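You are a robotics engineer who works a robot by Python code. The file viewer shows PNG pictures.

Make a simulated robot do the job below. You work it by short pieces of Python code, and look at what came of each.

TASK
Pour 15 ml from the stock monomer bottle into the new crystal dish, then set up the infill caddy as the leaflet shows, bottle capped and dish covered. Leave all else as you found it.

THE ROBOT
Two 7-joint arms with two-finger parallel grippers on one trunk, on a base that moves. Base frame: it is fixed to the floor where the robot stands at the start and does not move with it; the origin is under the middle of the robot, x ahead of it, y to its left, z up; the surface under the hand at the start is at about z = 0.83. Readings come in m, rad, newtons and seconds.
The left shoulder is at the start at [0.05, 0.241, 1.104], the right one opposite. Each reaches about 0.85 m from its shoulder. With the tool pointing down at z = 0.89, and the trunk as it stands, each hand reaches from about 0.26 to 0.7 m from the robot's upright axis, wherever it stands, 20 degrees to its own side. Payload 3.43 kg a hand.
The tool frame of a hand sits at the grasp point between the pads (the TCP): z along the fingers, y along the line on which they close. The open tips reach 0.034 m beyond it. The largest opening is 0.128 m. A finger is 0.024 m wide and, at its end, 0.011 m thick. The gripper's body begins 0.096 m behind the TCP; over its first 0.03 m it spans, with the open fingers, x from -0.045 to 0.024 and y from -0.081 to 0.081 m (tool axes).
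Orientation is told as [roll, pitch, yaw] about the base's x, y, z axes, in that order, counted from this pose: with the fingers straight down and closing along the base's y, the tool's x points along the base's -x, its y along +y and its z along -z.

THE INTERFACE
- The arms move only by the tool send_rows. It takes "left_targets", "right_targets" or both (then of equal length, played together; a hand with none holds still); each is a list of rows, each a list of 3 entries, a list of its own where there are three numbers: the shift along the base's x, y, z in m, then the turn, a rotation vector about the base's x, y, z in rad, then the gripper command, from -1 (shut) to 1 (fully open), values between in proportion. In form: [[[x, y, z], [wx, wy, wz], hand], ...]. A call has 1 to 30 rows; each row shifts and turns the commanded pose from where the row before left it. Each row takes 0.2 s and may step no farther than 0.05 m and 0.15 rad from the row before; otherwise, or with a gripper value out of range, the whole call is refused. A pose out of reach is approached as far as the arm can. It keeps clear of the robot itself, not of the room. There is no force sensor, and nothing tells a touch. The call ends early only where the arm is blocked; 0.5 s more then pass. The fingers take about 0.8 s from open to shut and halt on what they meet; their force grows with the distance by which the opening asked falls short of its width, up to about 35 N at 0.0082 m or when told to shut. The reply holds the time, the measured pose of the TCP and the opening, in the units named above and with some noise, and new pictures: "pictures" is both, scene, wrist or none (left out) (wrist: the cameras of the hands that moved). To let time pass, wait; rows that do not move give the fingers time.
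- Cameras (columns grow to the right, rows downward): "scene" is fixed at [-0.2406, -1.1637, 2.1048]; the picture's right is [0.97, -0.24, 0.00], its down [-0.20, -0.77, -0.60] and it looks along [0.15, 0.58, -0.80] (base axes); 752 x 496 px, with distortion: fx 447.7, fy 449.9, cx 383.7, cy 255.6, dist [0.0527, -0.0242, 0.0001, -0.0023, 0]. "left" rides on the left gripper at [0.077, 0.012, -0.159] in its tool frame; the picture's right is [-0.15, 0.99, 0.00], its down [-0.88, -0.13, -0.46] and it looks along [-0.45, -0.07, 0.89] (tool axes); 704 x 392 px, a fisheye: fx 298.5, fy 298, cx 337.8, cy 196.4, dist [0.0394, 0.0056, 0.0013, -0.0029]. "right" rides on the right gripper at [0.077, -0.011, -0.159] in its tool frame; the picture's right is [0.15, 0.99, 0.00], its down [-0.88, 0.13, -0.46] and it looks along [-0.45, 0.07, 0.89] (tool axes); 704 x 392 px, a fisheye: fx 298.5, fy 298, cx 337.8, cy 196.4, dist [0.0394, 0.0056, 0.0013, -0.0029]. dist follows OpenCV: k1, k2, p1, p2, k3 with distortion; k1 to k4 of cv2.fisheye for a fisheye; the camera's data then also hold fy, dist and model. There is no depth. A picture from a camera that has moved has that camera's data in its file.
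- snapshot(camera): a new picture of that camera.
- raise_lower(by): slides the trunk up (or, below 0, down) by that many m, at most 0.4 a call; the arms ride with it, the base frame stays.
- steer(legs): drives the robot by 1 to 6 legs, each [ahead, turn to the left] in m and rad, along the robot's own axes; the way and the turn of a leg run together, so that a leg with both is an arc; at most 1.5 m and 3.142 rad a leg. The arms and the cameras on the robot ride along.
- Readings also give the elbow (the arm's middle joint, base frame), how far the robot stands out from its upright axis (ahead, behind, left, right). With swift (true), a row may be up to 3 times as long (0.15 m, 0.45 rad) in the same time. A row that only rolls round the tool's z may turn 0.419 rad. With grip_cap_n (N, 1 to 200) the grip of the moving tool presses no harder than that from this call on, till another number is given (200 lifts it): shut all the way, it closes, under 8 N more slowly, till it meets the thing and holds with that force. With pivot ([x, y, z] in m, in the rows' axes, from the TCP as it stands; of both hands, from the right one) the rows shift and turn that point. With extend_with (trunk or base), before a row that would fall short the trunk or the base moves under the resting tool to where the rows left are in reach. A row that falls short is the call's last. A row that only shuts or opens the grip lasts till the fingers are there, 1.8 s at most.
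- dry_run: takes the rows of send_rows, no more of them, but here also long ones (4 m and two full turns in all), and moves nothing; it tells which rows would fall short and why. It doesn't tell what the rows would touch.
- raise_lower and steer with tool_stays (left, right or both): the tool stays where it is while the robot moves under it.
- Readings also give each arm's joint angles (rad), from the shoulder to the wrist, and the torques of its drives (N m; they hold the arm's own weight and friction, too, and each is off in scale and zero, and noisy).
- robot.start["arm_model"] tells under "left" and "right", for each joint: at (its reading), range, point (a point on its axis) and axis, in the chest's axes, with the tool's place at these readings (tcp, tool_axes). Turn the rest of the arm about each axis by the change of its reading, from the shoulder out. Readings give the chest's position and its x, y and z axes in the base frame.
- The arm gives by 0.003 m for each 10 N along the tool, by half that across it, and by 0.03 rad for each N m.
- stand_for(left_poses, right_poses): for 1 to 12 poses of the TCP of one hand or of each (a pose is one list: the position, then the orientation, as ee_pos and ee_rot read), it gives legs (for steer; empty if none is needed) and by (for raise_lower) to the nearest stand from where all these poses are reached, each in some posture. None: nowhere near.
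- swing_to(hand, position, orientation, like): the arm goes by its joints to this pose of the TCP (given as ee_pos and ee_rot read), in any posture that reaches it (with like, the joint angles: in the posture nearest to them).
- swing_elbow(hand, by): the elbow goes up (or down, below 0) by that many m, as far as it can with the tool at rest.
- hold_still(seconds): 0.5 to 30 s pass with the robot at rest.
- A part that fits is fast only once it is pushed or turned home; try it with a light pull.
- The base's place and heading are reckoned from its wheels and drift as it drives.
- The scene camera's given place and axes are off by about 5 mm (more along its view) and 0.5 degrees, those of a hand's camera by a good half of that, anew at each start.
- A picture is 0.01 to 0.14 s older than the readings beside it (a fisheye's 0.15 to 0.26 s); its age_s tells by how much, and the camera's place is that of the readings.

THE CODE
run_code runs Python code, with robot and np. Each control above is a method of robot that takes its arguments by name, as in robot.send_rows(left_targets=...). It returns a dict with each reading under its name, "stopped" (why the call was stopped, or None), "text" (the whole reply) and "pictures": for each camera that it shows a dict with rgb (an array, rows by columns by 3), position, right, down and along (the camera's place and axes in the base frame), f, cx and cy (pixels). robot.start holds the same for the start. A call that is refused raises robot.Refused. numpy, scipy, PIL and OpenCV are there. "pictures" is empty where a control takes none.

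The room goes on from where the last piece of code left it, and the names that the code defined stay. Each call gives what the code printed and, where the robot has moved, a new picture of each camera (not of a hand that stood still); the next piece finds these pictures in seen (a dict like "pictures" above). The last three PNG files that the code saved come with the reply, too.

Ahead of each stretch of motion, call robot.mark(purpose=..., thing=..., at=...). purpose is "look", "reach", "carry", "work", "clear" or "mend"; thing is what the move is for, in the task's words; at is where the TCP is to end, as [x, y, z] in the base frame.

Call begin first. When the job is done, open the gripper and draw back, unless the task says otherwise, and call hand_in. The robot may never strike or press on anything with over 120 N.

Request:
begin()

```text
The code runs in /workdir/runs/start0.
t: 0.0
left_ee_pos: [0.3558, 0.1103, 1.0869]
left_ee_rot: [0.0, -0.001, 0.0]
left_finger_gap: 0.1278
left_joint angles: [2.032, 0.557, -1.377, 1.85, 2.089, -1.859, 1.41]
left_joint torques: [10.85, -0.77, 5.13, -2.91, 0.13, -0.01, 0.07]
left_elbow: [0.2949, 0.3911, 1.228]
right_ee_pos: [0.3172, -0.1972, 1.0328]
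right_ee_rot: [0.001, 0.001, 0.001]
right_finger_gap: 0.1281
right_joint angles: [-0.34, 2.419, 0.785, 2.18, -0.771, 1.332, -2.149]
right_joint torques: [4.75, 1.46, 2.67, -4.99, 0.07, 0.0, 0.0]
right_elbow: [0.1476, -0.4356, 1.3252]
trunk travel left (down, up): [-0.275, 0.126]
robot x, y, heading: [-0.0042, 0.0022, -0.003]
stands out: [0.401, 0.28, 0.45, 0.507]
chest position: [0.0001, 0.0007, 1.104]
chest axes: [[1.0, 0.0, 0.0], [0.0, 1.0, 0.0], [0.0, 0.0, 1.0]]
at 0 s; pictures: scene, right, left
```

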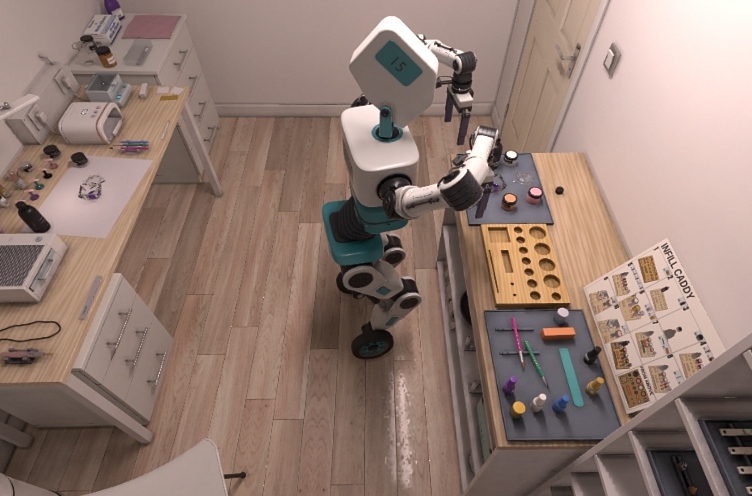

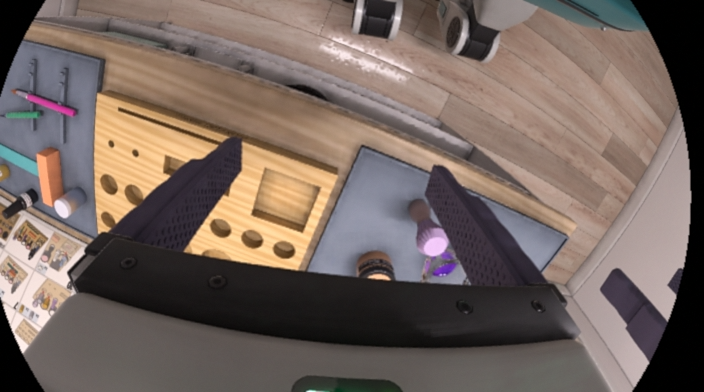

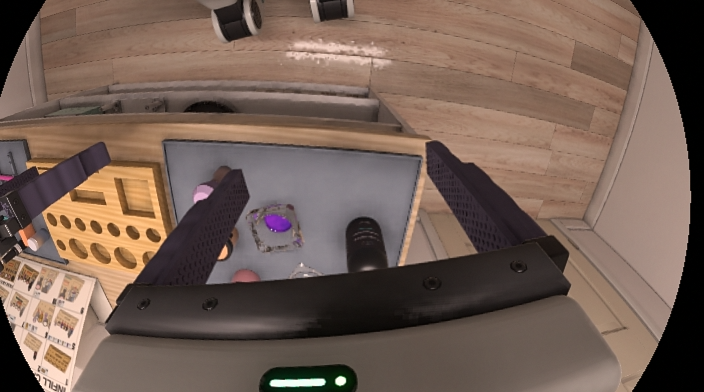

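```python
from PIL import Image
import cv2
print(robot.start.keys())
P=robot.start['pictures']
for k,v in P.items():
    print(k,{a:(b if a!='rgb' else b.shape) for a,b in v.items()})
print(robot.start['arm_model'])
def crop(im,box,s,name):
    if isinstance(im,dict): im=im['rgb']
    i=Image.fromarray(im).crop(box)
    i=i.resize((int(i.width*s),int(i.height*s)),Image.BICUBIC); i.save(name)
crop(P['scene'],(570,225,740,425),6,'a.png')
crop(P['scene'],(440,120,640,450),4,'b.png')
crop(P['scene'],(0,0,230,380),3.5,'c.png')
```

```text
dict_keys(['stopped', 'text', 't', 'left_ee_pos', 'left_ee_rot', 'left_finger_gap', 'left_joint angles', 'left_joint torques', 'left_elbow', 'right_ee_pos', 'right_ee_rot', 'right_finger_gap', 'right_joint angles', 'right_joint torques', 'right_elbow', 'trunk travel left (down, up)', 'robot x, y, heading', 'stands out', 'chest position', 'chest axes', 'pictures', 'arm_model'])
scene {'position': array([-0.2406, -1.1637,  2.1048]), 'right': array([ 0.9696, -0.2448,  0.    ]), 'down': array([-0.1954, -0.7738, -0.6026]), 'along': array([ 0.1475,  0.5842, -0.7981]), 'f': 447.7, 'cx': 383.7, 'cy': 255.6, 'fy': 449.9, 'dist': array([ 0.0527, -0.0242,  0.0001, -0.0023,  0.    ]), 'model': 'radial', 'age_s': 0.065, 'rgb': (496, 752, 3)}
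right {'position': array([ 0.2386, -0.2067,  1.1928]), 'right': array([-1.470e-01,  9.891e-01,  4.000e-04]), 'down': array([0.8803, 0.1307, 0.456 ]), 'along': array([ 0.451 ,  0.0674, -0.8899]), 'f': 298.5, 'cx': 337.8, 'cy': 196.4, 'fy': 298.0, 'dist': array([ 0.0394,  0.0056,  0.0013, -0.0029]), 'model': 'fisheye', 'age_s': 0.177, 'rgb': (392, 704, 3)}
left {'position': array([0.2776, 0.1212, 1.2458]), 'right': array([ 1.469e-01,  9.891e-01, -6.000e-04]), 'down': array([ 0.8807, -0.1305,  0.4554]), 'along': array([ 0.4503, -0.0674, -0.8904]), 'f': 298.5, 'cx': 337.8, 'cy': 196.4, 'fy': 298.0, 'dist': array([ 0.0394,  0.0056,  0.0013, -0.0029]), 'model': 'fisheye', 'age_s': 0.194, 'rgb': (392, 704, 3)}
{'left': {'at': [2.03209, 0.55606, -1.37637, 1.8497, 2.08864, -1.8586, 1.4097], 'range': [[-1.15192, 2.96706], [-0.40143, 2.56563], [-2.56563, 2.56563], [0.03491, 2.51327], [-2.86234, 2.86234], [-2.00713, 2.00713], [-3.00197, 3.00197]], 'point': [[0.05, 0.1767, 0.0], [0.05, 0.2411, 0.0], [0.1207, 0.2902, 0.0352], [0.2933, 0.3881, 0.1253], [0.3248, 0.3028, 0.162], [0.3562, 0.1097, 0.2199], [0.3562, 0.1097, 0.1649]], 'axis': [[0.0, -1.0, 0.0], [-0.4451, 0.0, 0.8955], [-0.7606, -0.5279, -0.378], [0.528, -0.1641, -0.8332], [-0.1538, 0.9465, -0.2838], [-0.9871, -0.1604, 0.0001], [0.0001, 0.0, 1.0]], 'slides': [False, False, False, False, False, False, False], 'tcp': [0.3562, 0.1097, -0.0161], 'tool_axes': [[-1.0, 0.0001, 0.0001], [0.0001, 1.0, 0.0], [-0.0001, 0.0, -1.0]]}, 'right': {'at': [-0.33999, 2.41885, 0.78557, 2.18027, -0.77056, 1.33169, -2.1485], 'range': [[-1.15192, 2.96706], [-0.40143, 2.56563], [-2.56563, 2.56563], [0.03491, 2.51327], [-2.86234, 2.86234], [-2.00713, 2.00713], [-3.00197, 3.00197]], 'point': [[0.05, -0.1768, 0.0], [0.05, -0.2412, 0.0], [0.0733, -0.3027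, 0.0658], [0.144, -0.4356, 0.2233], [0.2085, -0.3622, 0.2146], [0.3168, -0.1963, 0.1663], [0.3169, -0.1963, 0.1113]], 'axis': [[0.0, -1.0, 0.0], [-0.9428, 0.0, 0.3334], [0.2501, -0.6614, 0.7071], [-0.5109, 0.5302, 0.6766], [0.5312, 0.8136, -0.2365], [-0.8374, 0.5466, -0.0002], [0.0004, 0.0002, -1.0]], 'slides': [False, False, False, False, False, False, False], 'tcp': [0.3169, -0.1962, -0.0697], 'tool_axes': [[-1.0, 0.0006, -0.0004], [0.0006, 1.0, 0.0002], [0.0004, 0.0002, -1.0]]}}
at 0 s; pictures: a.png, b.png, c.png
```

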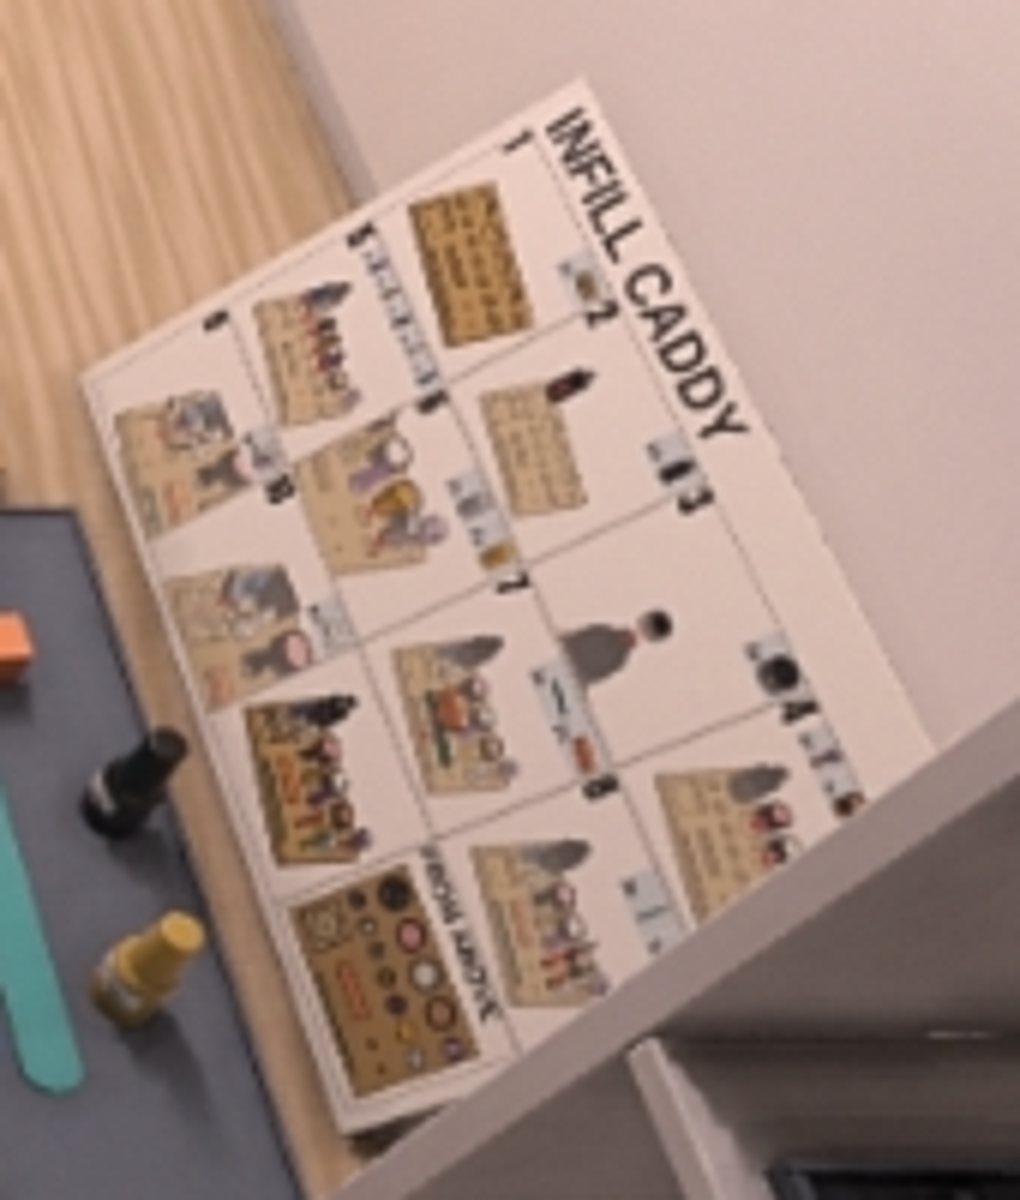

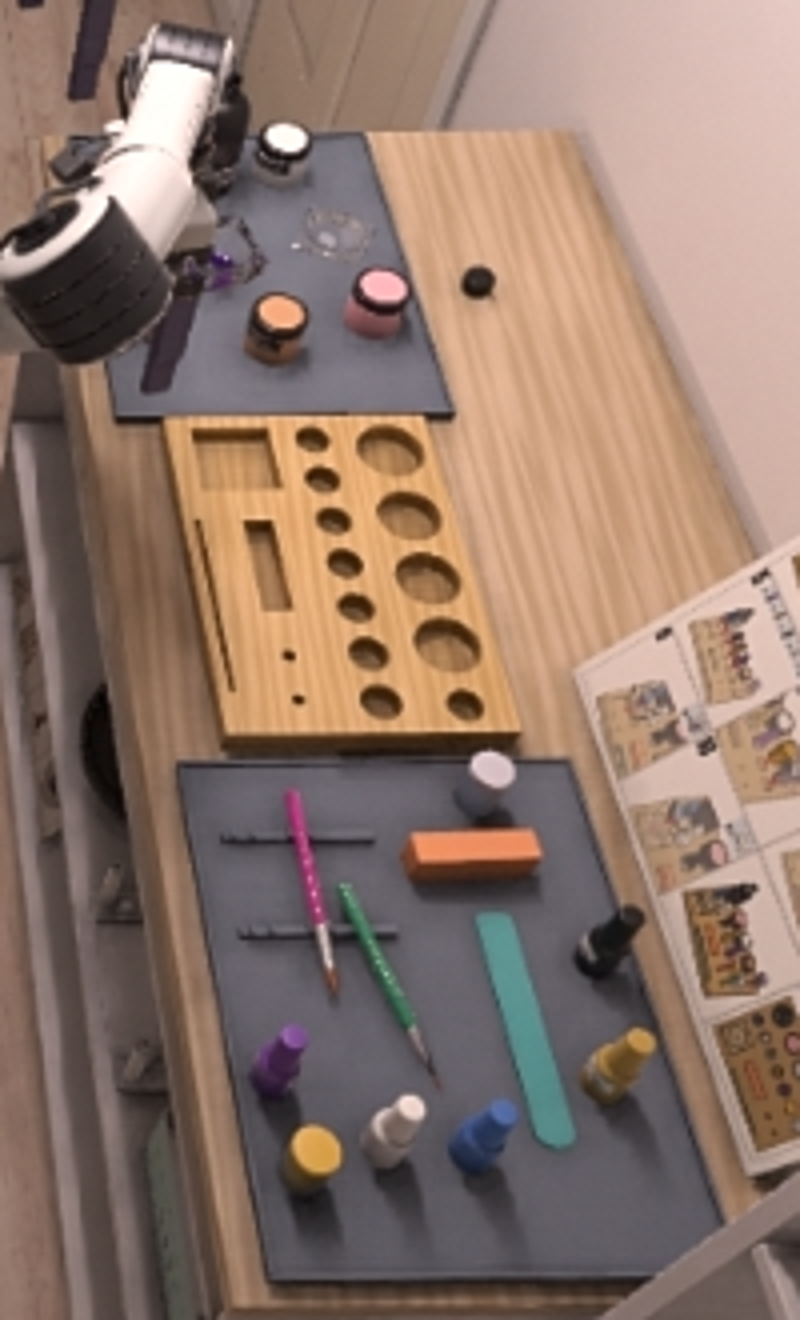

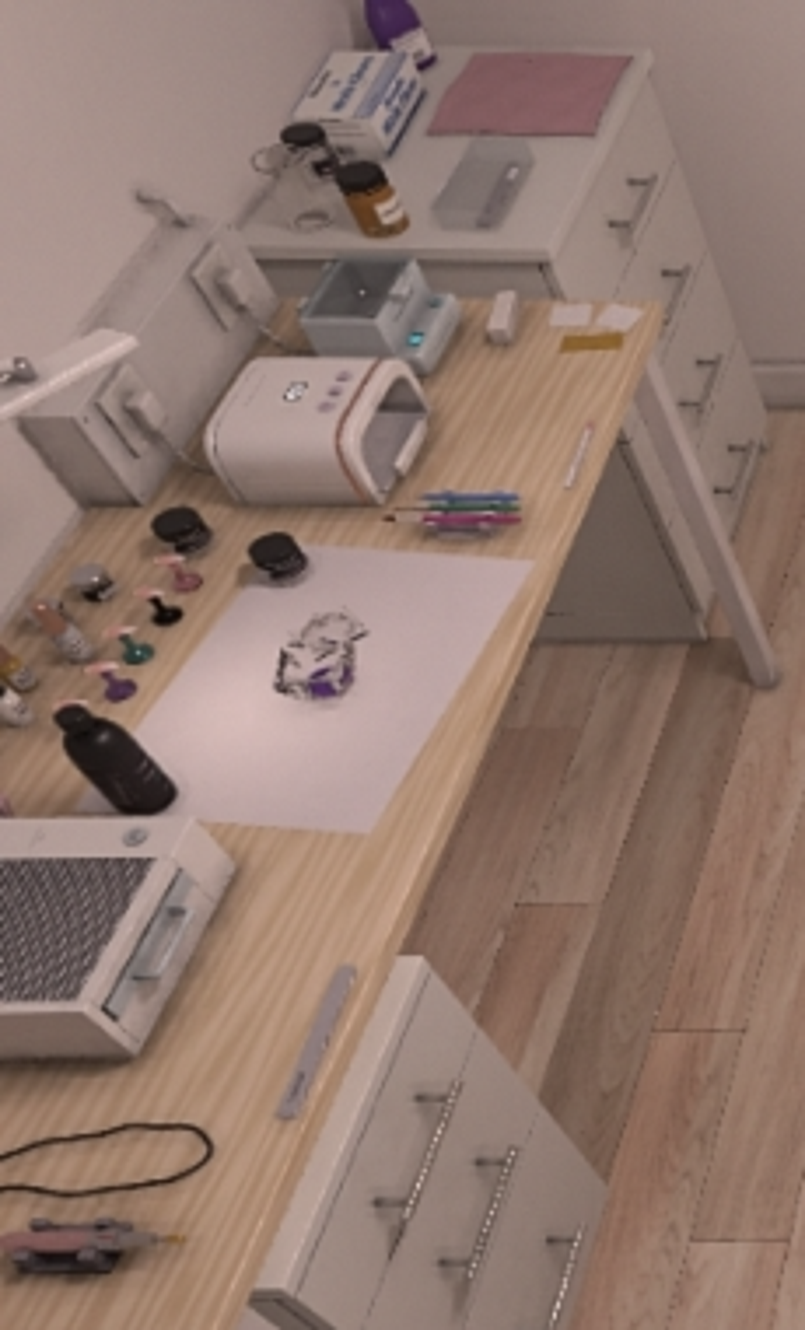

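```python
from scipy.spatial.transform import Rotation as Rot
np.set_printoptions(precision=4,suppress=True,linewidth=150)
def K_of(c): return np.array([[c['f'],0,c['cx']],[0,c['fy'],c['cy']],[0,0,1.]])
def Rc(c): return np.array([c['right'],c['down'],c['along']]).T
def ray(c,u,v):
    p=np.array([[[u,v]]],float)
    if c['model']=='fisheye':
        x=(u-c['cx'])/c['f']; y=(v-c['cy'])/c['fy']; td=np.hypot(x,y); k=c['dist']; t=td
        for _ in range(20):
            f=t*(1+k[0]*t**2+k[1]*t**4+k[2]*t**6+k[3]*t**8)-td
            df=1+3*k[0]*t**2+5*k[1]*t**4+7*k[2]*t**6+9*k[3]*t**8
            t-=f/df
        d=np.array([np.sin(t)*x/max(td,1e-9),np.sin(t)*y/max(td,1e-9),np.cos(t)])
    else:
        n=cv2.undistortPoints(p,K_of(c),np.array(c['dist'],float))[0,0]
        d=np.array([n[0],n[1],1.]); d/=np.linalg.norm(d)
    return Rc(c)@d
def onz(c,u,v,z):
    d=ray(c,u,v); o=np.array(c['position']); return o+d*(z-o[2])/d[2]
def proj(c,X):
    X=np.atleast_2d(np.array(X,float)); Y=(X-c['position'])@Rc(c)
    if c['model']=='fisheye':
        r=np.hypot(Y[:,0],Y[:,1]); t=np.arctan2(r,Y[:,2]); k=c['dist']
        td=t*(1+k[0]*t**2+k[1]*t**4+k[2]*t**6+k[3]*t**8); r=np.maximum(r,1e-12)
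        return np.stack([c['cx']+c['f']*td*Y[:,0]/r,c['cy']+c['fy']*td*Y[:,1]/r],1)
    x=Y[:,0]/Y[:,2]; y=Y[:,1]/Y[:,2]; r2=x*x+y*y; k1,k2,p1,p2,k3=c['dist']
    s=1+k1*r2+k2*r2**2+k3*r2**3
    xd=x*s+2*p1*x*y+p2*(r2+2*x*x); yd=y*s+p1*(r2+2*y*y)+2*p2*x*y
    return np.stack([c['cx']+c['f']*xd,c['cy']+c['fy']*yd],1)
def tri(obs):
    A=np.zeros((3,3));b=np.zeros(3)
    for c,u,v in obs:
        d=ray(c,u,v);M=np.eye(3)-np.outer(d,d);A+=M;b+=M@c['position']
    X=np.linalg.solve(A,b)
    return X,[ (proj(c,X)[0]-[u,v]).round(1) for c,u,v in obs]
def warp(c,O,ex,ey,w,h,res):
    # picture of a plane: O + i*ex + j*ey
    I,J=np.meshgrid(np.arange(int(w/res))*res,np.arange(int(h/res))*res)
    X=np.array(O)+I[...,None]*np.array(ex)+J[...,None]*np.array(ey)
    uv=proj(c,X.reshape(-1,3)).reshape(I.shape+(2,)).astype(np.float32)
    return cv2.remap(c['rgb'],uv[...,0],uv[...,1],cv2.INTER_CUBIC)
def ortho(c,z,x0,x1,y0,y1,res,name=None,grid=0.05):
    # up = +x, right = -y
    im=warp(c,[x1,y1,z],[0,-1,0],[-1,0,0],y1-y0,x1-x0,res).copy()
    if grid:
        for x in np.arange(np.ceil(x0/grid-1e-6)*grid,x1,grid):
            j=int(round((x1-x)/res)); cv2.line(im,(0,j),(12,j),(255,255,0),1); cv2.putText(im,'%.2f'%x,(14,j+4),0,0.4,(255,255,0),1)
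            for y in np.arange(np.ceil(y0/grid-1e-6)*grid,y1,grid):
                cv2.drawMarker(im,(int(round((y1-y)/res)),j),(0,255,255),cv2.MARKER_CROSS,5,1)
        for y in np.arange(np.ceil(y0/grid-1e-6)*grid,y1,grid):
            i=int(round((y1-y)/res)); cv2.line(im,(i,0),(i,12),(255,255,0),1); cv2.putText(im,'%.2f'%y,(i-16,24),0,0.4,(255,255,0),1)
    if name: Image.fromarray(im).save(name)
    return im
def avg(cam,n=8):
    cs=[robot.snapshot(camera=cam)['pictures'][cam] for _ in range(n)]
    c=dict(cs[-1]); c['rgb']=np.mean([x['rgb'].astype(float) for x in cs],0).round().astype(np.uint8)
    for k in ['position','right','down','along']: c[k]=np.mean([x[k] for x in cs],0)
    return c
S0=avg('scene');L0=avg('left');R0=avg('right')
ortho(S0,0.83,0.2,0.9,-1.05,0.25,0.001,'a.png')
crop(L0,(0,100,480,392),3,'b.png')
crop(R0,(0,20,600,340),2.5,'c.png')
```

```text
at 0 s; pictures: a.png, b.png, c.png
```

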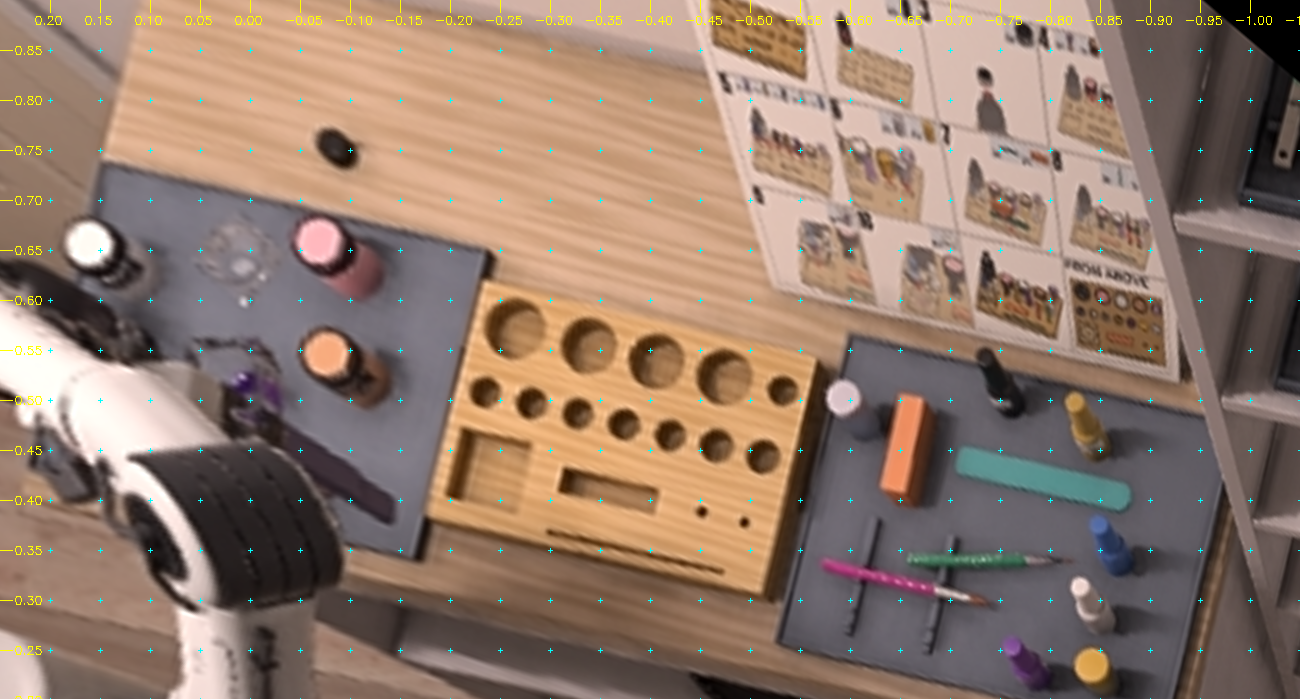

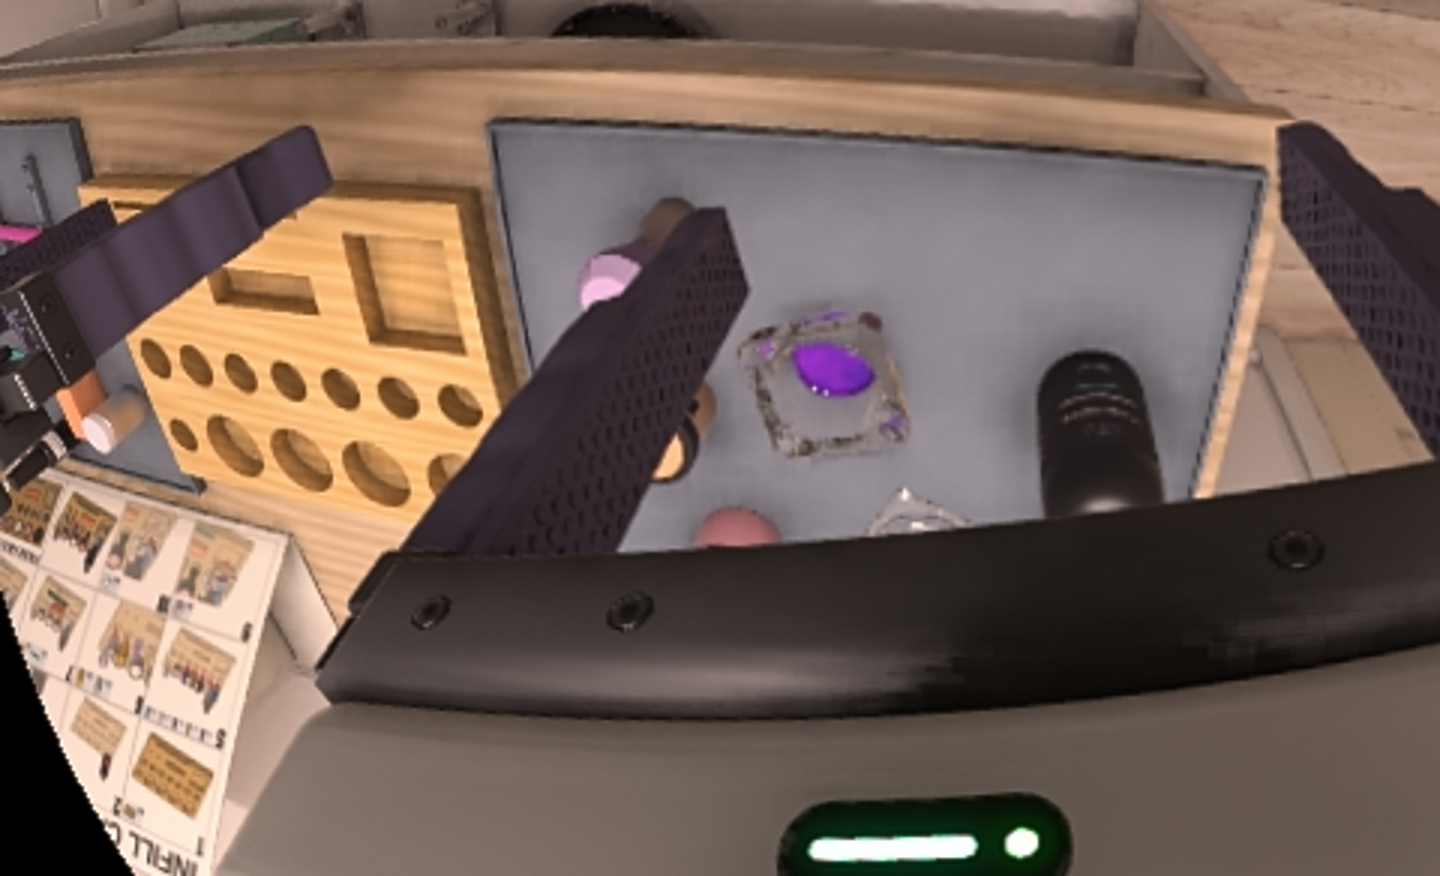

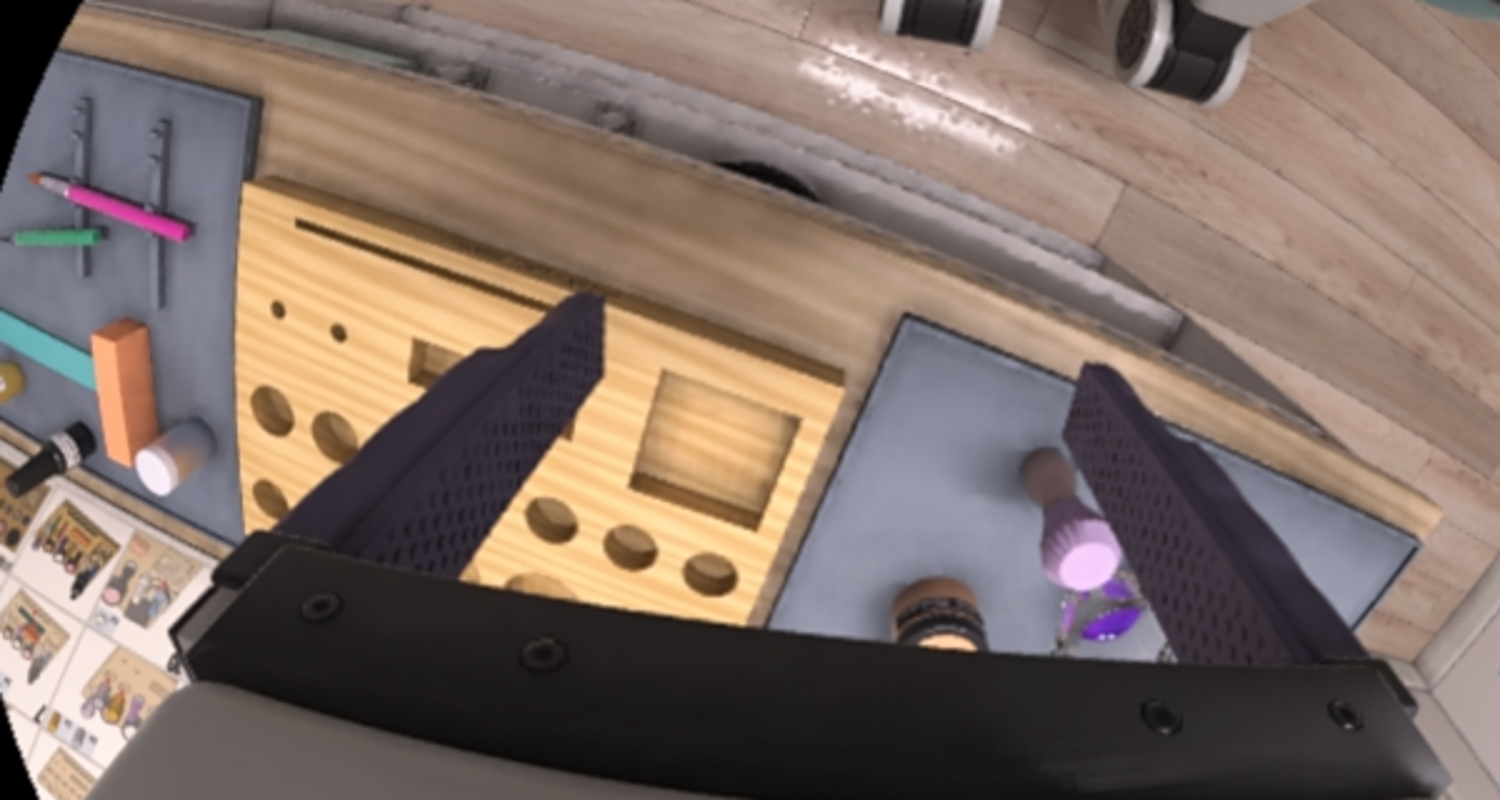

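```python
def sa(u,v): return (S0,570+(u+.5)/6-.5,225+(v+.5)/6-.5)
def sb(u,v): return (S0,440+(u+.5)/4-.5,120+(v+.5)/4-.5)
def lb(u,v): return (L0,(u+.5)/3-.5,100+(v+.5)/3-.5)
def rb(u,v): return (R0,(u+.5)/2.5-.5,20+(v+.5)/2.5-.5)
print('leaf BL',tri([sa(82,375),lb(292,535)]))
print('leaf 1',tri([sa(518,140),lb(200,848)]))
print('leaf 5',tri([sa(360,238),lb(220,738)]))
print('leaf 9',tri([sa(216,321),lb(246,632)]))
print('leaf 2',tri([sa(600,314),lb(119,806)]))
print('leaf 10',tri([sa(280,490),lb(163,603)]))
print('caddy FL',tri([sb(163,418),lb(455,197),rb(840,388)]))
print('caddy FR',tri([sb(222,735),lb(80,186),rb(243,183)]))
print('mat FL',tri([sb(115,418),lb(490,122),rb(905,315)]))
print('mat2 FL',tri([sb(178,762),lb(78,120),rb(260,98)]))
print('hole s1',tri([sb(312,440),lb(461,405),rb(710,573)]))
print('hole s2',tri([sb(322,479),lb(398,397),rb(630,547)]))
print('hole s3',tri([sb(334,520),lb(340,388),rb(552,520)]))
print('hole s7',tri([sb(381,702),lb(155,358),rb(272,411)]))
print('orange jar',tri([sb(281,313),lb(660,455),rb(945,660)]))
print('white cap',tri([sb(492,772),lb(98,432),rb(156,470)]))
print('dust brush top',tri([lb(612,292),rb(1086,567)]))
```

```text
leaf BL (array([ 0.6191, -0.5214,  0.8292]), [array([ 1. , -0.6]), array([-0.1, -1.5])])
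leaf 1 (array([ 0.7404, -0.5623,  1.0583]), [array([ 1.4, -1.4]), array([-0.4, -2.3])])
leaf 5 (array([ 0.6973, -0.5553,  0.9812]), [array([ 1.4, -1.1]), array([-0.3, -2.2])])
leaf 9 (array([ 0.6547, -0.5455,  0.906 ]), [array([ 1.2, -0.8]), array([-0.2, -1.9])])
leaf 2 (array([ 0.7179, -0.6609,  1.0561]), [array([ 1.5, -1.3]), array([-0.3, -2.2])])
leaf 10 (array([ 0.6304, -0.6466,  0.9057]), [array([ 1.2, -0.8]), array([-0.2, -1.7])])
caddy FL (array([ 0.3778, -0.1905,  0.8524]), [array([ 0.9, -0.9]), array([ 1. , -0.6]), array([-1.6, -3.3])])
caddy FR (array([ 0.3002, -0.523 ,  0.8536]), [array([ 2.1, -0.4]), array([-0.4, -1.9]), array([ 1.1, -1.9])])
mat FL (array([ 0.344 , -0.1643,  0.8334]), [array([ 1., -1.]), array([ 1.3, -2.5]), array([-2.9, -1.5])])
mat2 FL (array([ 0.2593, -0.5274,  0.8327]), [array([ 0.6, -0. ]), array([-0.4, -1.2]), array([0.4, 0.7])])
hole s1 (array([ 0.5014, -0.2478,  0.8529]), [array([ 1.3, -1.3]), array([ 0.5, -1.5]), array([-1.5, -2.8])])
hole s2 (array([ 0.4902, -0.2938,  0.8542]), [array([ 1.4, -1.2]), array([ 0.5, -1.5]), array([-1.2, -2.7])])
hole s3 (array([ 0.4796, -0.34  ,  0.8546]), [array([ 1.2, -1.1]), array([ 0.6, -1.1]), array([-1.3, -2.6])])
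hole s7 (array([ 0.4362, -0.5245,  0.8553]), [array([ 1.5, -0.8]), array([ 0.1, -1.2]), array([-0.1, -2. ])])
orange jar (array([ 0.5276, -0.1091,  0.8771]), [array([ 1.7, -2.1]), array([ 0.2, -4.1]), array([-2.5, -2. ])])
white cap (array([ 0.4766, -0.6174,  0.8829]), [array([ 1.7, -0.9]), array([-0.1, -1. ]), array([ 0.1, -2.2])])
dust brush top (array([ 0.4149, -0.0708,  0.9318]), [array([-0.1,  1.8]), array([ 0.6, -1.9])])
at 0 s; pictures: none, as the robot has not moved
```

```python
eh=np.array([-0.222,-0.975,0]); 
up=np.array([0.7404,-0.5623,1.0583])-np.array([0.6547,-0.5455,0.906]); up-=eh*(up@eh); up/=np.linalg.norm(up); print(up,np.cross(eh,up))
O=np.array([0.6191,-0.5214,0.8292])+0.32*up-0.01*eh
im=warp(S0,O,eh,-up,0.45,0.33,0.0003); Image.fromarray(im).save('a.png')
crop(L0,(220,180,420,300),6,'b.png')
im=ortho(L0,0.835,0.3,0.65,-0.25,0.25,0.0004,'c.png')
```

```text
[ 0.4849 -0.1104  0.8676] [-0.8459  0.1926  0.4972]
at 0 s; pictures: a.png, b.png, c.png
```

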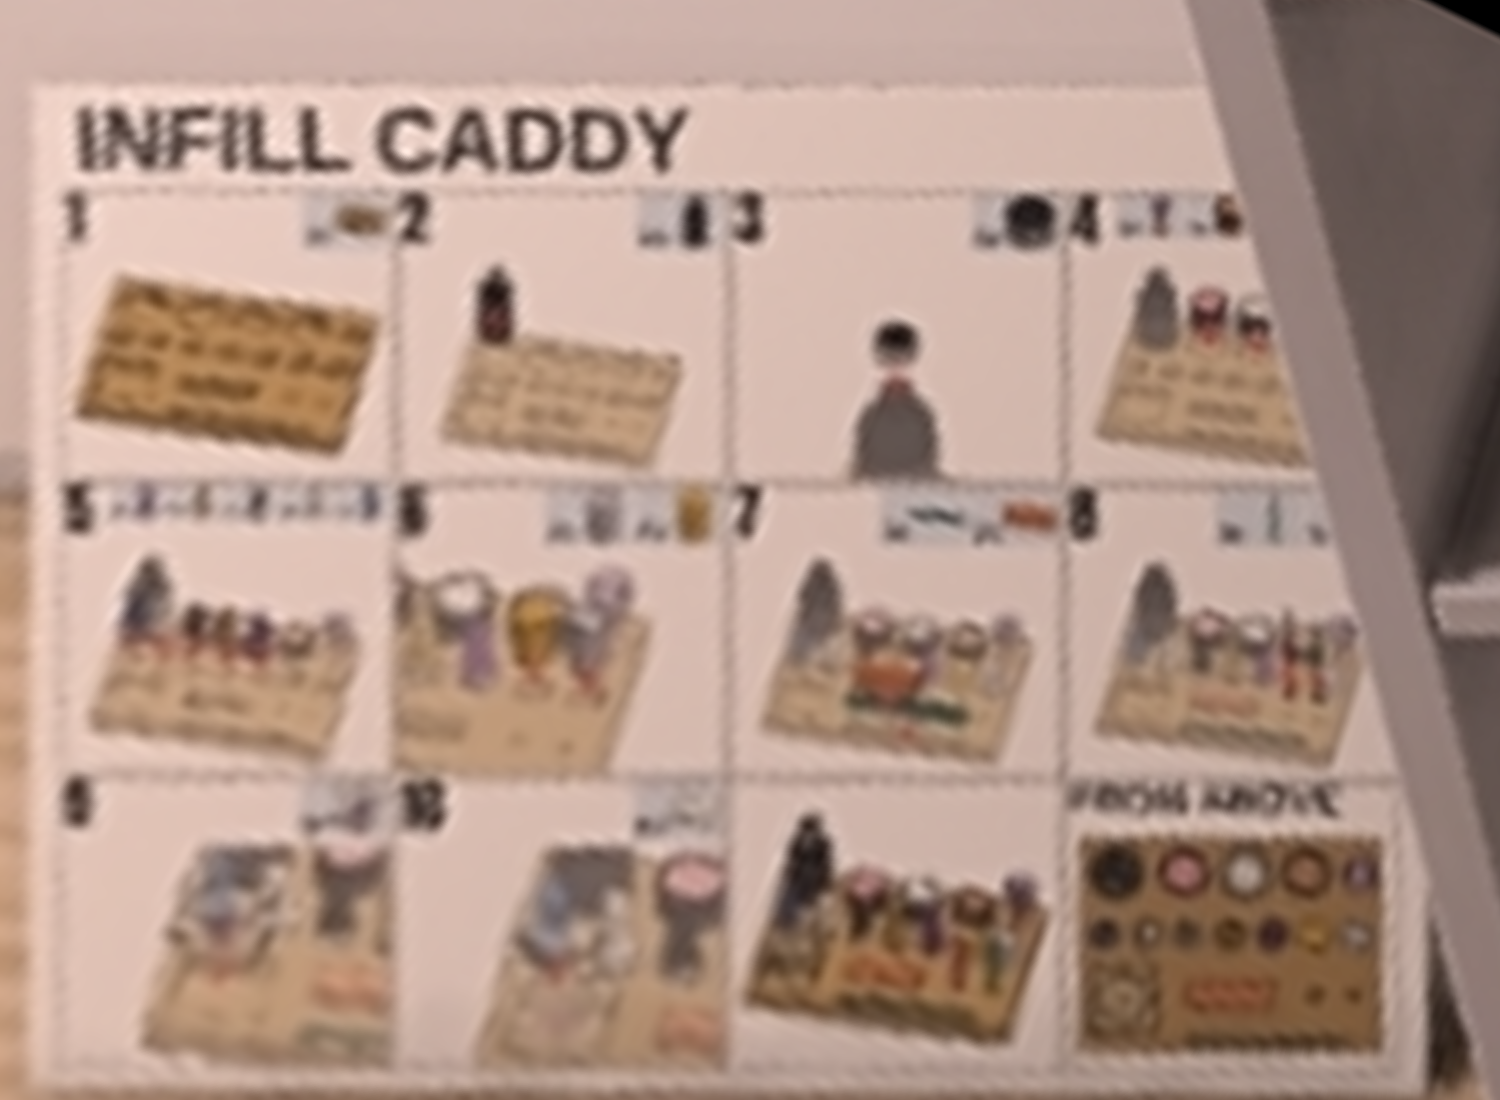

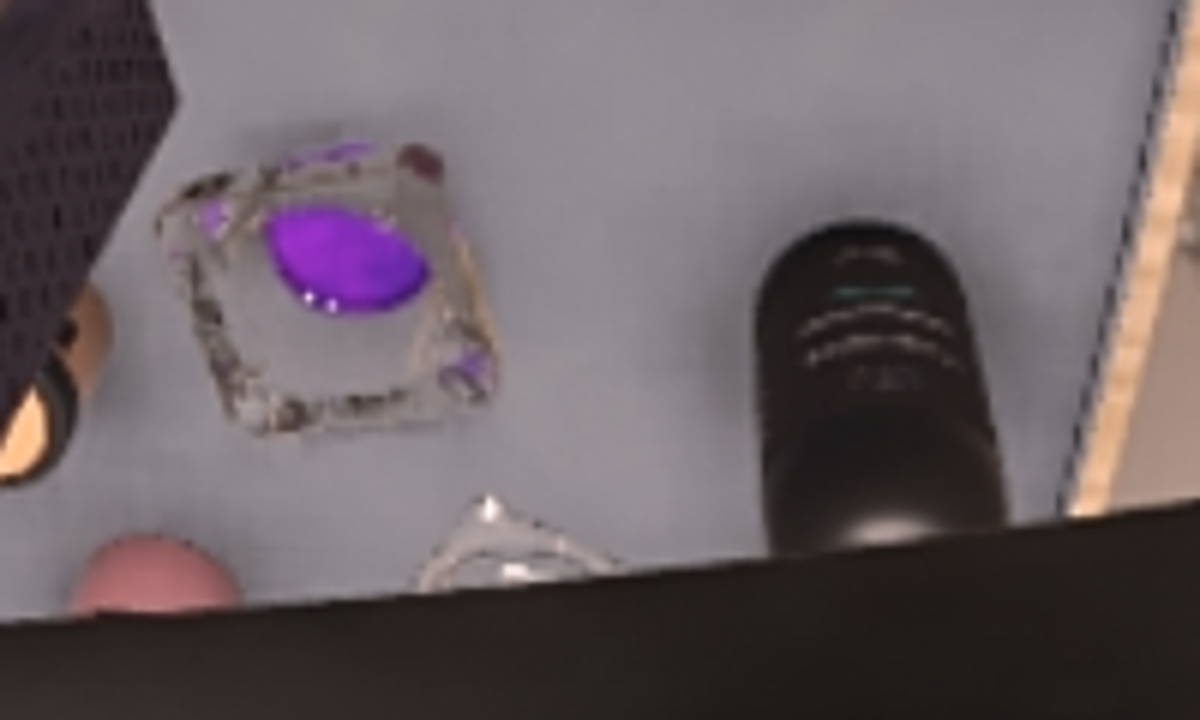

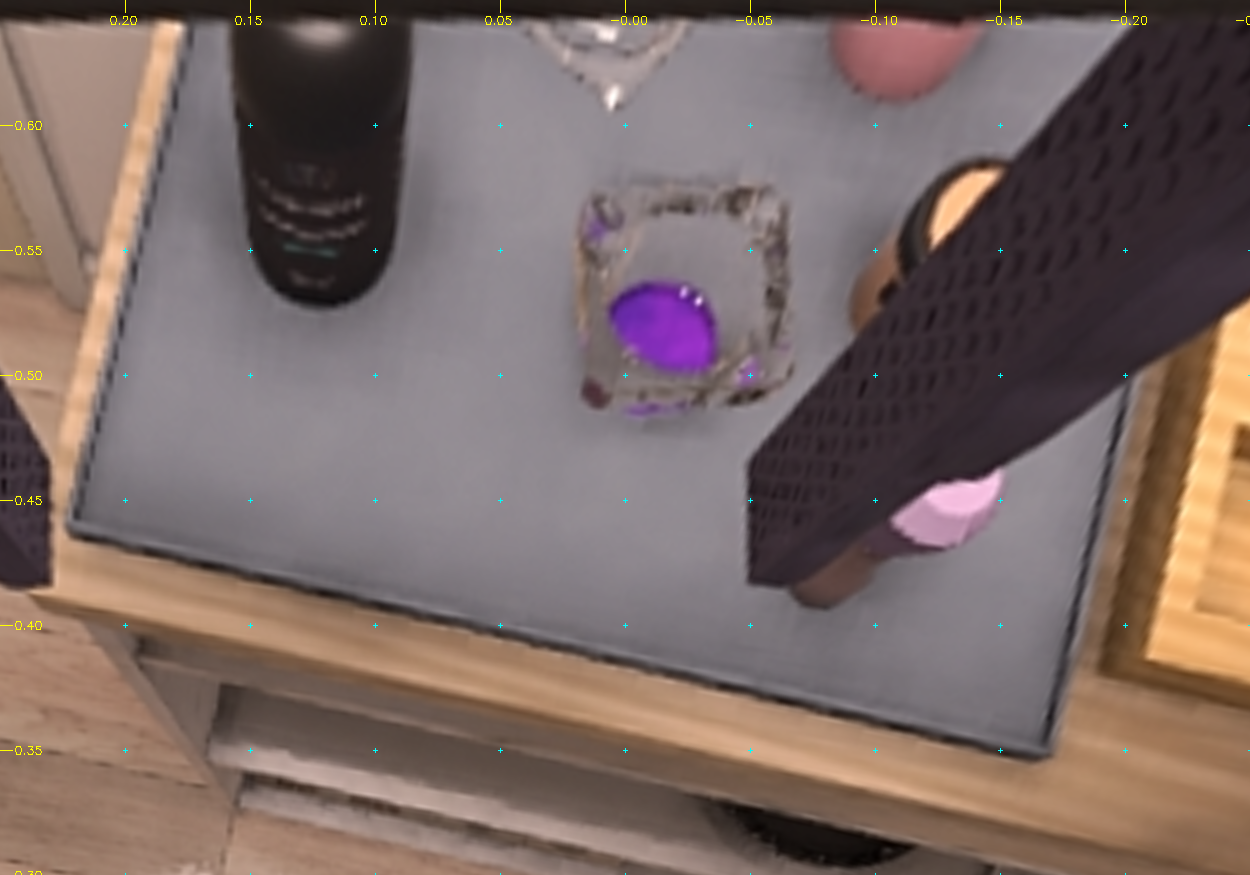

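```python
from scipy.spatial.transform import Slerp
D0=np.diag([-1.,1,-1])
def RPY(r,p,y): return Rot.from_euler('xyz',[r,p,y]).as_matrix()@D0
def rpy_of(R): return Rot.from_matrix(R@D0.T).as_euler('xyz')
def Rz(a): return Rot.from_rotvec([0,0,a]).as_matrix()
def Rv(v): return Rot.from_rotvec(v).as_matrix()
deg=np.pi/180
def read(n=6,cam='scene'):
    rs=[robot.snapshot(camera=cam) for _ in range(n)]
    return rs
r=robot.snapshot(camera='right'); print(r.keys())
def avg(cam,n=8):
    rs=[robot.snapshot(camera=cam) for _ in range(n)]
    cs=[r['pictures'][cam] for r in rs]
    c=dict(cs[-1]); c['rgb']=np.mean([x['rgb'].astype(float) for x in cs],0).round().astype(np.uint8); c['cam']=cam
    for k in ['position','right','down','along']: c[k]=np.mean([x[k] for x in cs],0)
    for h in ['left','right']:
        if h+'_ee_pos' in rs[0]:
            c[h+'_p']=np.mean([r[h+'_ee_pos'] for r in rs],0)
            c[h+'_R']=Rot.from_matrix([RPY(*r[h+'_ee_rot']) for r in rs]).mean().as_matrix()
            c[h+'_gap']=np.mean([r[h+'_finger_gap'] for r in rs])
            c[h+'_q']=np.mean([r[h+'_joint angles'] for r in rs],0)
            c[h+'_tau']=np.mean([r[h+'_joint torques'] for r in rs],0)
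    return c
L0=avg('left',16);R0=avg('right',16);S0=avg('scene',16)
MOUNT={}
for h,c in [('left',L0),('right',R0)]:
    t=c[h+'_R'].T@(c['position']-c[h+'_p']); M=c[h+'_R'].T@Rc(c)
    U,_,Vt=np.linalg.svd(M); MOUNT[h]=(t,U@Vt); print(h,c[h+'_p'],rpy_of(c[h+'_R']),t,M.T)
print(r['text'])
for n,(u,v) in dict(w1=(375,25),w2=(473,50)).items(): print(n,onz(R0,u,v,0.05))
print(onz(S0,371,352,0.0),onz(S0,371,344,0.08),onz(S0,394,255,0.08))
```

```text
dict_keys(['stopped', 'text', 'taken', 'pictures'])
Traceback (most recent call last):
  File "code5", line 29, in <module>
    t=c[h+'_R'].T@(c['position']-c[h+'_p']); M=c[h+'_R'].T@Rc(c)
      ~^^^^^^^^
KeyError: 'left_R'
at 0 s; pictures: none, as the robot has not moved
```

```python
print(r['text'],r['taken'])
for cam in ['left','right']:
    cs=[robot.snapshot(camera=cam)['pictures'][cam] for _ in range(6)]
    print(np.array([np.r_[c['position'],c['along'],c['right']] for c in cs]))
    print(np.std([c['rgb'].astype(float) for c in cs],0).mean())
for h,c in [('left',L0),('right',R0)]:
    p=np.array(robot.start[h+'_ee_pos']);R=RPY(*robot.start[h+'_ee_rot'])
    print(h,R.T@(c['position']-p),(R.T@Rc(c)).T)
for n,(u,v) in dict(w1=(375,25),w2=(473,50)).items(): print(n,onz(R0,u,v,0.05))
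print(onz(S0,371,352,0.0),onz(S0,371,344,0.08),onz(S0,394,255,0.08))
crop(S0,(300,170,480,380),6,'a.png')
```

```text
taken 
[[ 0.2776  0.1212  1.2458  0.4503 -0.0674 -0.8904  0.1469  0.9891 -0.0006]
 [ 0.2776  0.1212  1.2458  0.4503 -0.0674 -0.8904  0.1469  0.9891 -0.0006]
 [ 0.2776  0.1212  1.2458  0.4503 -0.0674 -0.8904  0.1469  0.9891 -0.0006]
 [ 0.2776  0.1212  1.2458  0.4503 -0.0674 -0.8904  0.1469  0.9891 -0.0006]
 [ 0.2776  0.1212  1.2458  0.4503 -0.0674 -0.8904  0.1469  0.9891 -0.0006]
 [ 0.2776  0.1212  1.2458  0.4503 -0.0674 -0.8904  0.1469  0.9891 -0.0006]]
5.945826334140922
[[ 0.2386 -0.2067  1.1928  0.451   0.0674 -0.8899 -0.147   0.9891  0.0004]
 [ 0.2386 -0.2067  1.1928  0.451   0.0674 -0.8899 -0.147   0.9891  0.0004]
 [ 0.2386 -0.2067  1.1928  0.451   0.0674 -0.8899 -0.147   0.9891  0.0004]
 [ 0.2386 -0.2067  1.1928  0.451   0.0674 -0.8899 -0.147   0.9891  0.0004]
 [ 0.2386 -0.2067  1.1928  0.451   0.0674 -0.8899 -0.147   0.9891  0.0004]
 [ 0.2386 -0.2067  1.1928  0.451   0.0674 -0.8899 -0.147   0.9891  0.0004]]
3.3343703149107817
left [ 0.078   0.0109 -0.159 ] [[-0.1469  0.9891  0.0007]
 [-0.8812 -0.1305 -0.4545]
 [-0.4494 -0.0674  0.8908]]
right [ 0.0788 -0.0093 -0.1599] [[ 0.146   0.9892  0.0007]
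 [-0.88    0.1303 -0.4568]
 [-0.452   0.0661  0.8895]]
w1 [ 0.1094 -0.0897  0.05  ]
w2 [0.1148 0.3008 0.05  ]
[-0.0625 -0.1969  0.    ] [-0.0598 -0.1927  0.08  ] [0.1913 0.3082 0.08  ]
at 0 s; pictures: a.png
```

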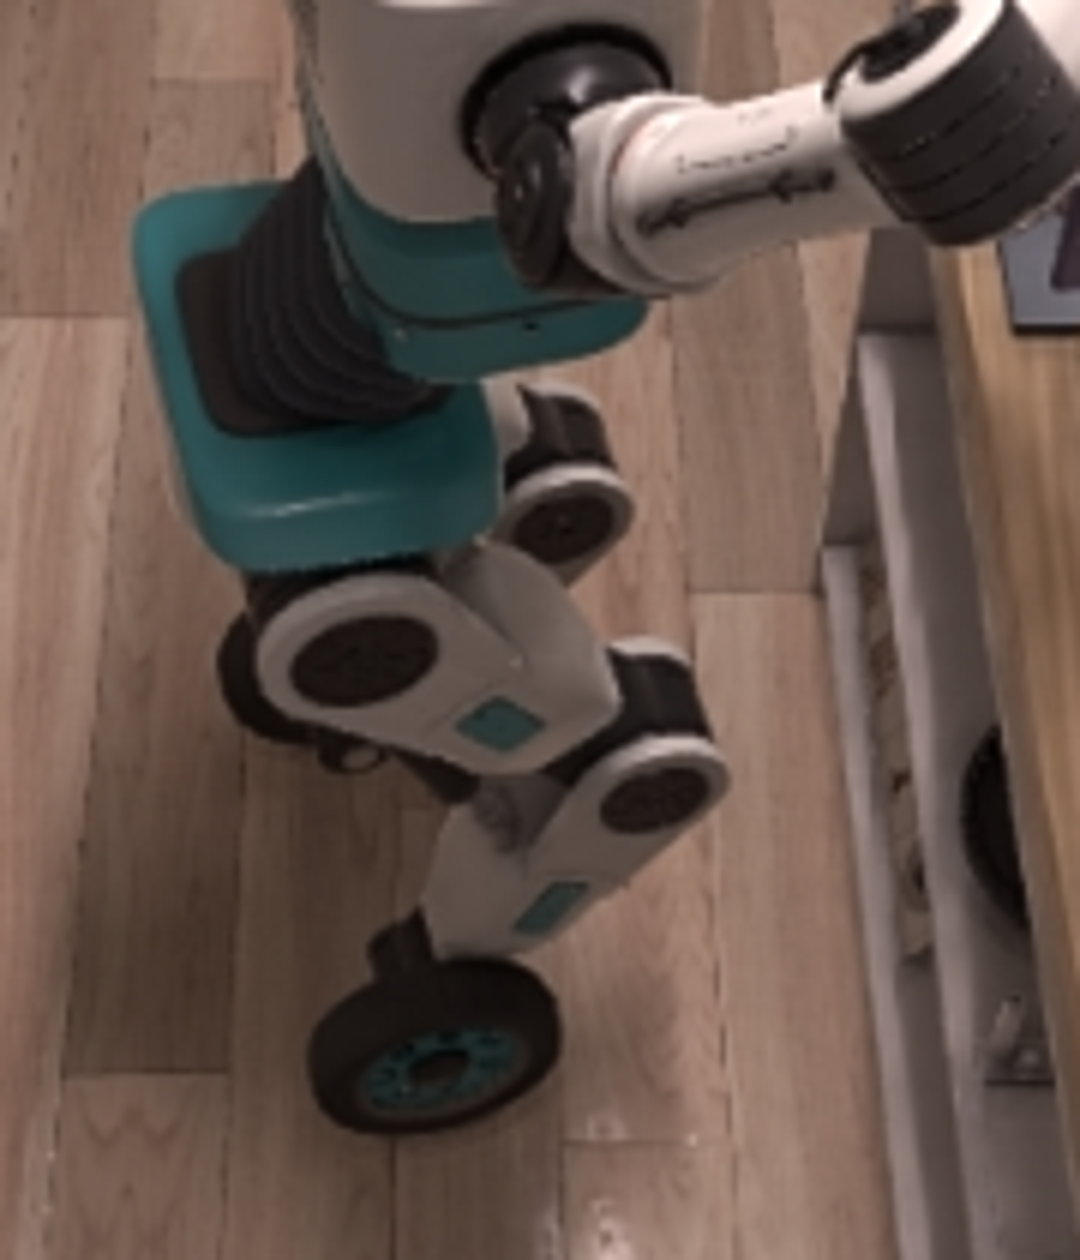

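```python
def orth(M):
    U,_,Vt=np.linalg.svd(M); return U@Vt
def mount_nom(s):
    # s=+1 left, -1 right
    al=np.array([-0.4503,-0.0674*s,0.8904]); ri=np.array([-0.147*s,0.9891,0]); dn=np.cross(al,ri)
    return np.array([0.077,0.0115*s,-0.159]),orth(np.array([ri,dn,al]).T)
MOUNT={'left':mount_nom(1),'right':mount_nom(-1)}
print(MOUNT)
def simcam(h,p,R):
    t,M=MOUNT[h]; c=dict(L0); Rw=R@M
    c.update(position=np.array(p)+R@t,right=Rw[:,0],down=Rw[:,1],along=Rw[:,2]); return c
LEAF0=np.array([0.6191,-0.5214,0.8292]); nL=np.cross(eh,up)
def leafpts(): 
    return [[LEAF0+eh*(0.008+0.1*i)+up*(0.005+0.087*j) for i in range(5)] for j in range(4)]
def simleaf(p,R):
    c=simcam('right',p,R); im=R0['rgb'].copy()//2
    G=np.array(leafpts())
    for row in list(G)+list(G.transpose(1,0,2)):
        pts=np.linspace(row[0],row[-1],30); cv2.polylines(im,[proj(c,pts).astype(np.int32)],False,(0,255,0),1)
    tips=[p+R@np.array([x,y,0.034]) for x in(-.012,.012) for y in(-.075,.075)]
    print('p',p,'clear',min((t-LEAF0)@nL for t in tips),'zmin',min(t[2] for t in tips),'cam',c['position'],(c['position']-LEAF0)@nL)
    return im
ims=[];cands=[]
for pit,hl,d,uu in [(45,0.2,0.30,0.17),(50,0.2,0.27,0.15),(45,0.28,0.26,0.14),(55,0.2,0.33,0.15)]:
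    R=RPY(0,-pit*deg,-13*deg); C=LEAF0+eh*hl+up*uu+nL*d; p=C-R@MOUNT['right'][0]; cands.append((p,R)); ims.append(simleaf(p,R))
Image.fromarray(np.vstack([np.hstack(ims[:2]),np.hstack(ims[2:])])).save('a.png')
```

```text
{'left': (array([ 0.077 ,  0.0115, -0.159 ]), array([[-0.1471, -0.8807, -0.4503],
       [ 0.9891, -0.1309, -0.0672],
       [ 0.0002, -0.4553,  0.8903]])), 'right': (array([ 0.077 , -0.0115, -0.159 ]), array([[ 0.1471, -0.8807, -0.4503],
       [ 0.9891,  0.1309,  0.0672],
       [-0.0002, -0.4553,  0.8903]]))}
p [ 0.5685 -0.7037  1.0679] clear 0.09018545535683323 zmin 1.0353549866098188 cam [ 0.4034 -0.6774  1.1259] 0.29997269999943577
p [ 0.5885 -0.7083  1.0504] clear 0.06406685566249146 zmin 1.0193302745222923 cam [ 0.419  -0.681   1.0936] 0.2699754299994922
p [ 0.5701 -0.7861  1.022 ] clear 0.05018909535690845 zmin 0.9894373121568967 cam [ 0.4049 -0.7598  1.0799] 0.259976339999511
p [ 0.5408 -0.6974  1.0953] clear 0.12950543130482 zmin 1.0659746154444791 cam [ 0.3683 -0.6694  1.1234] 0.32996996999937933
at 0 s; pictures: a.png
```

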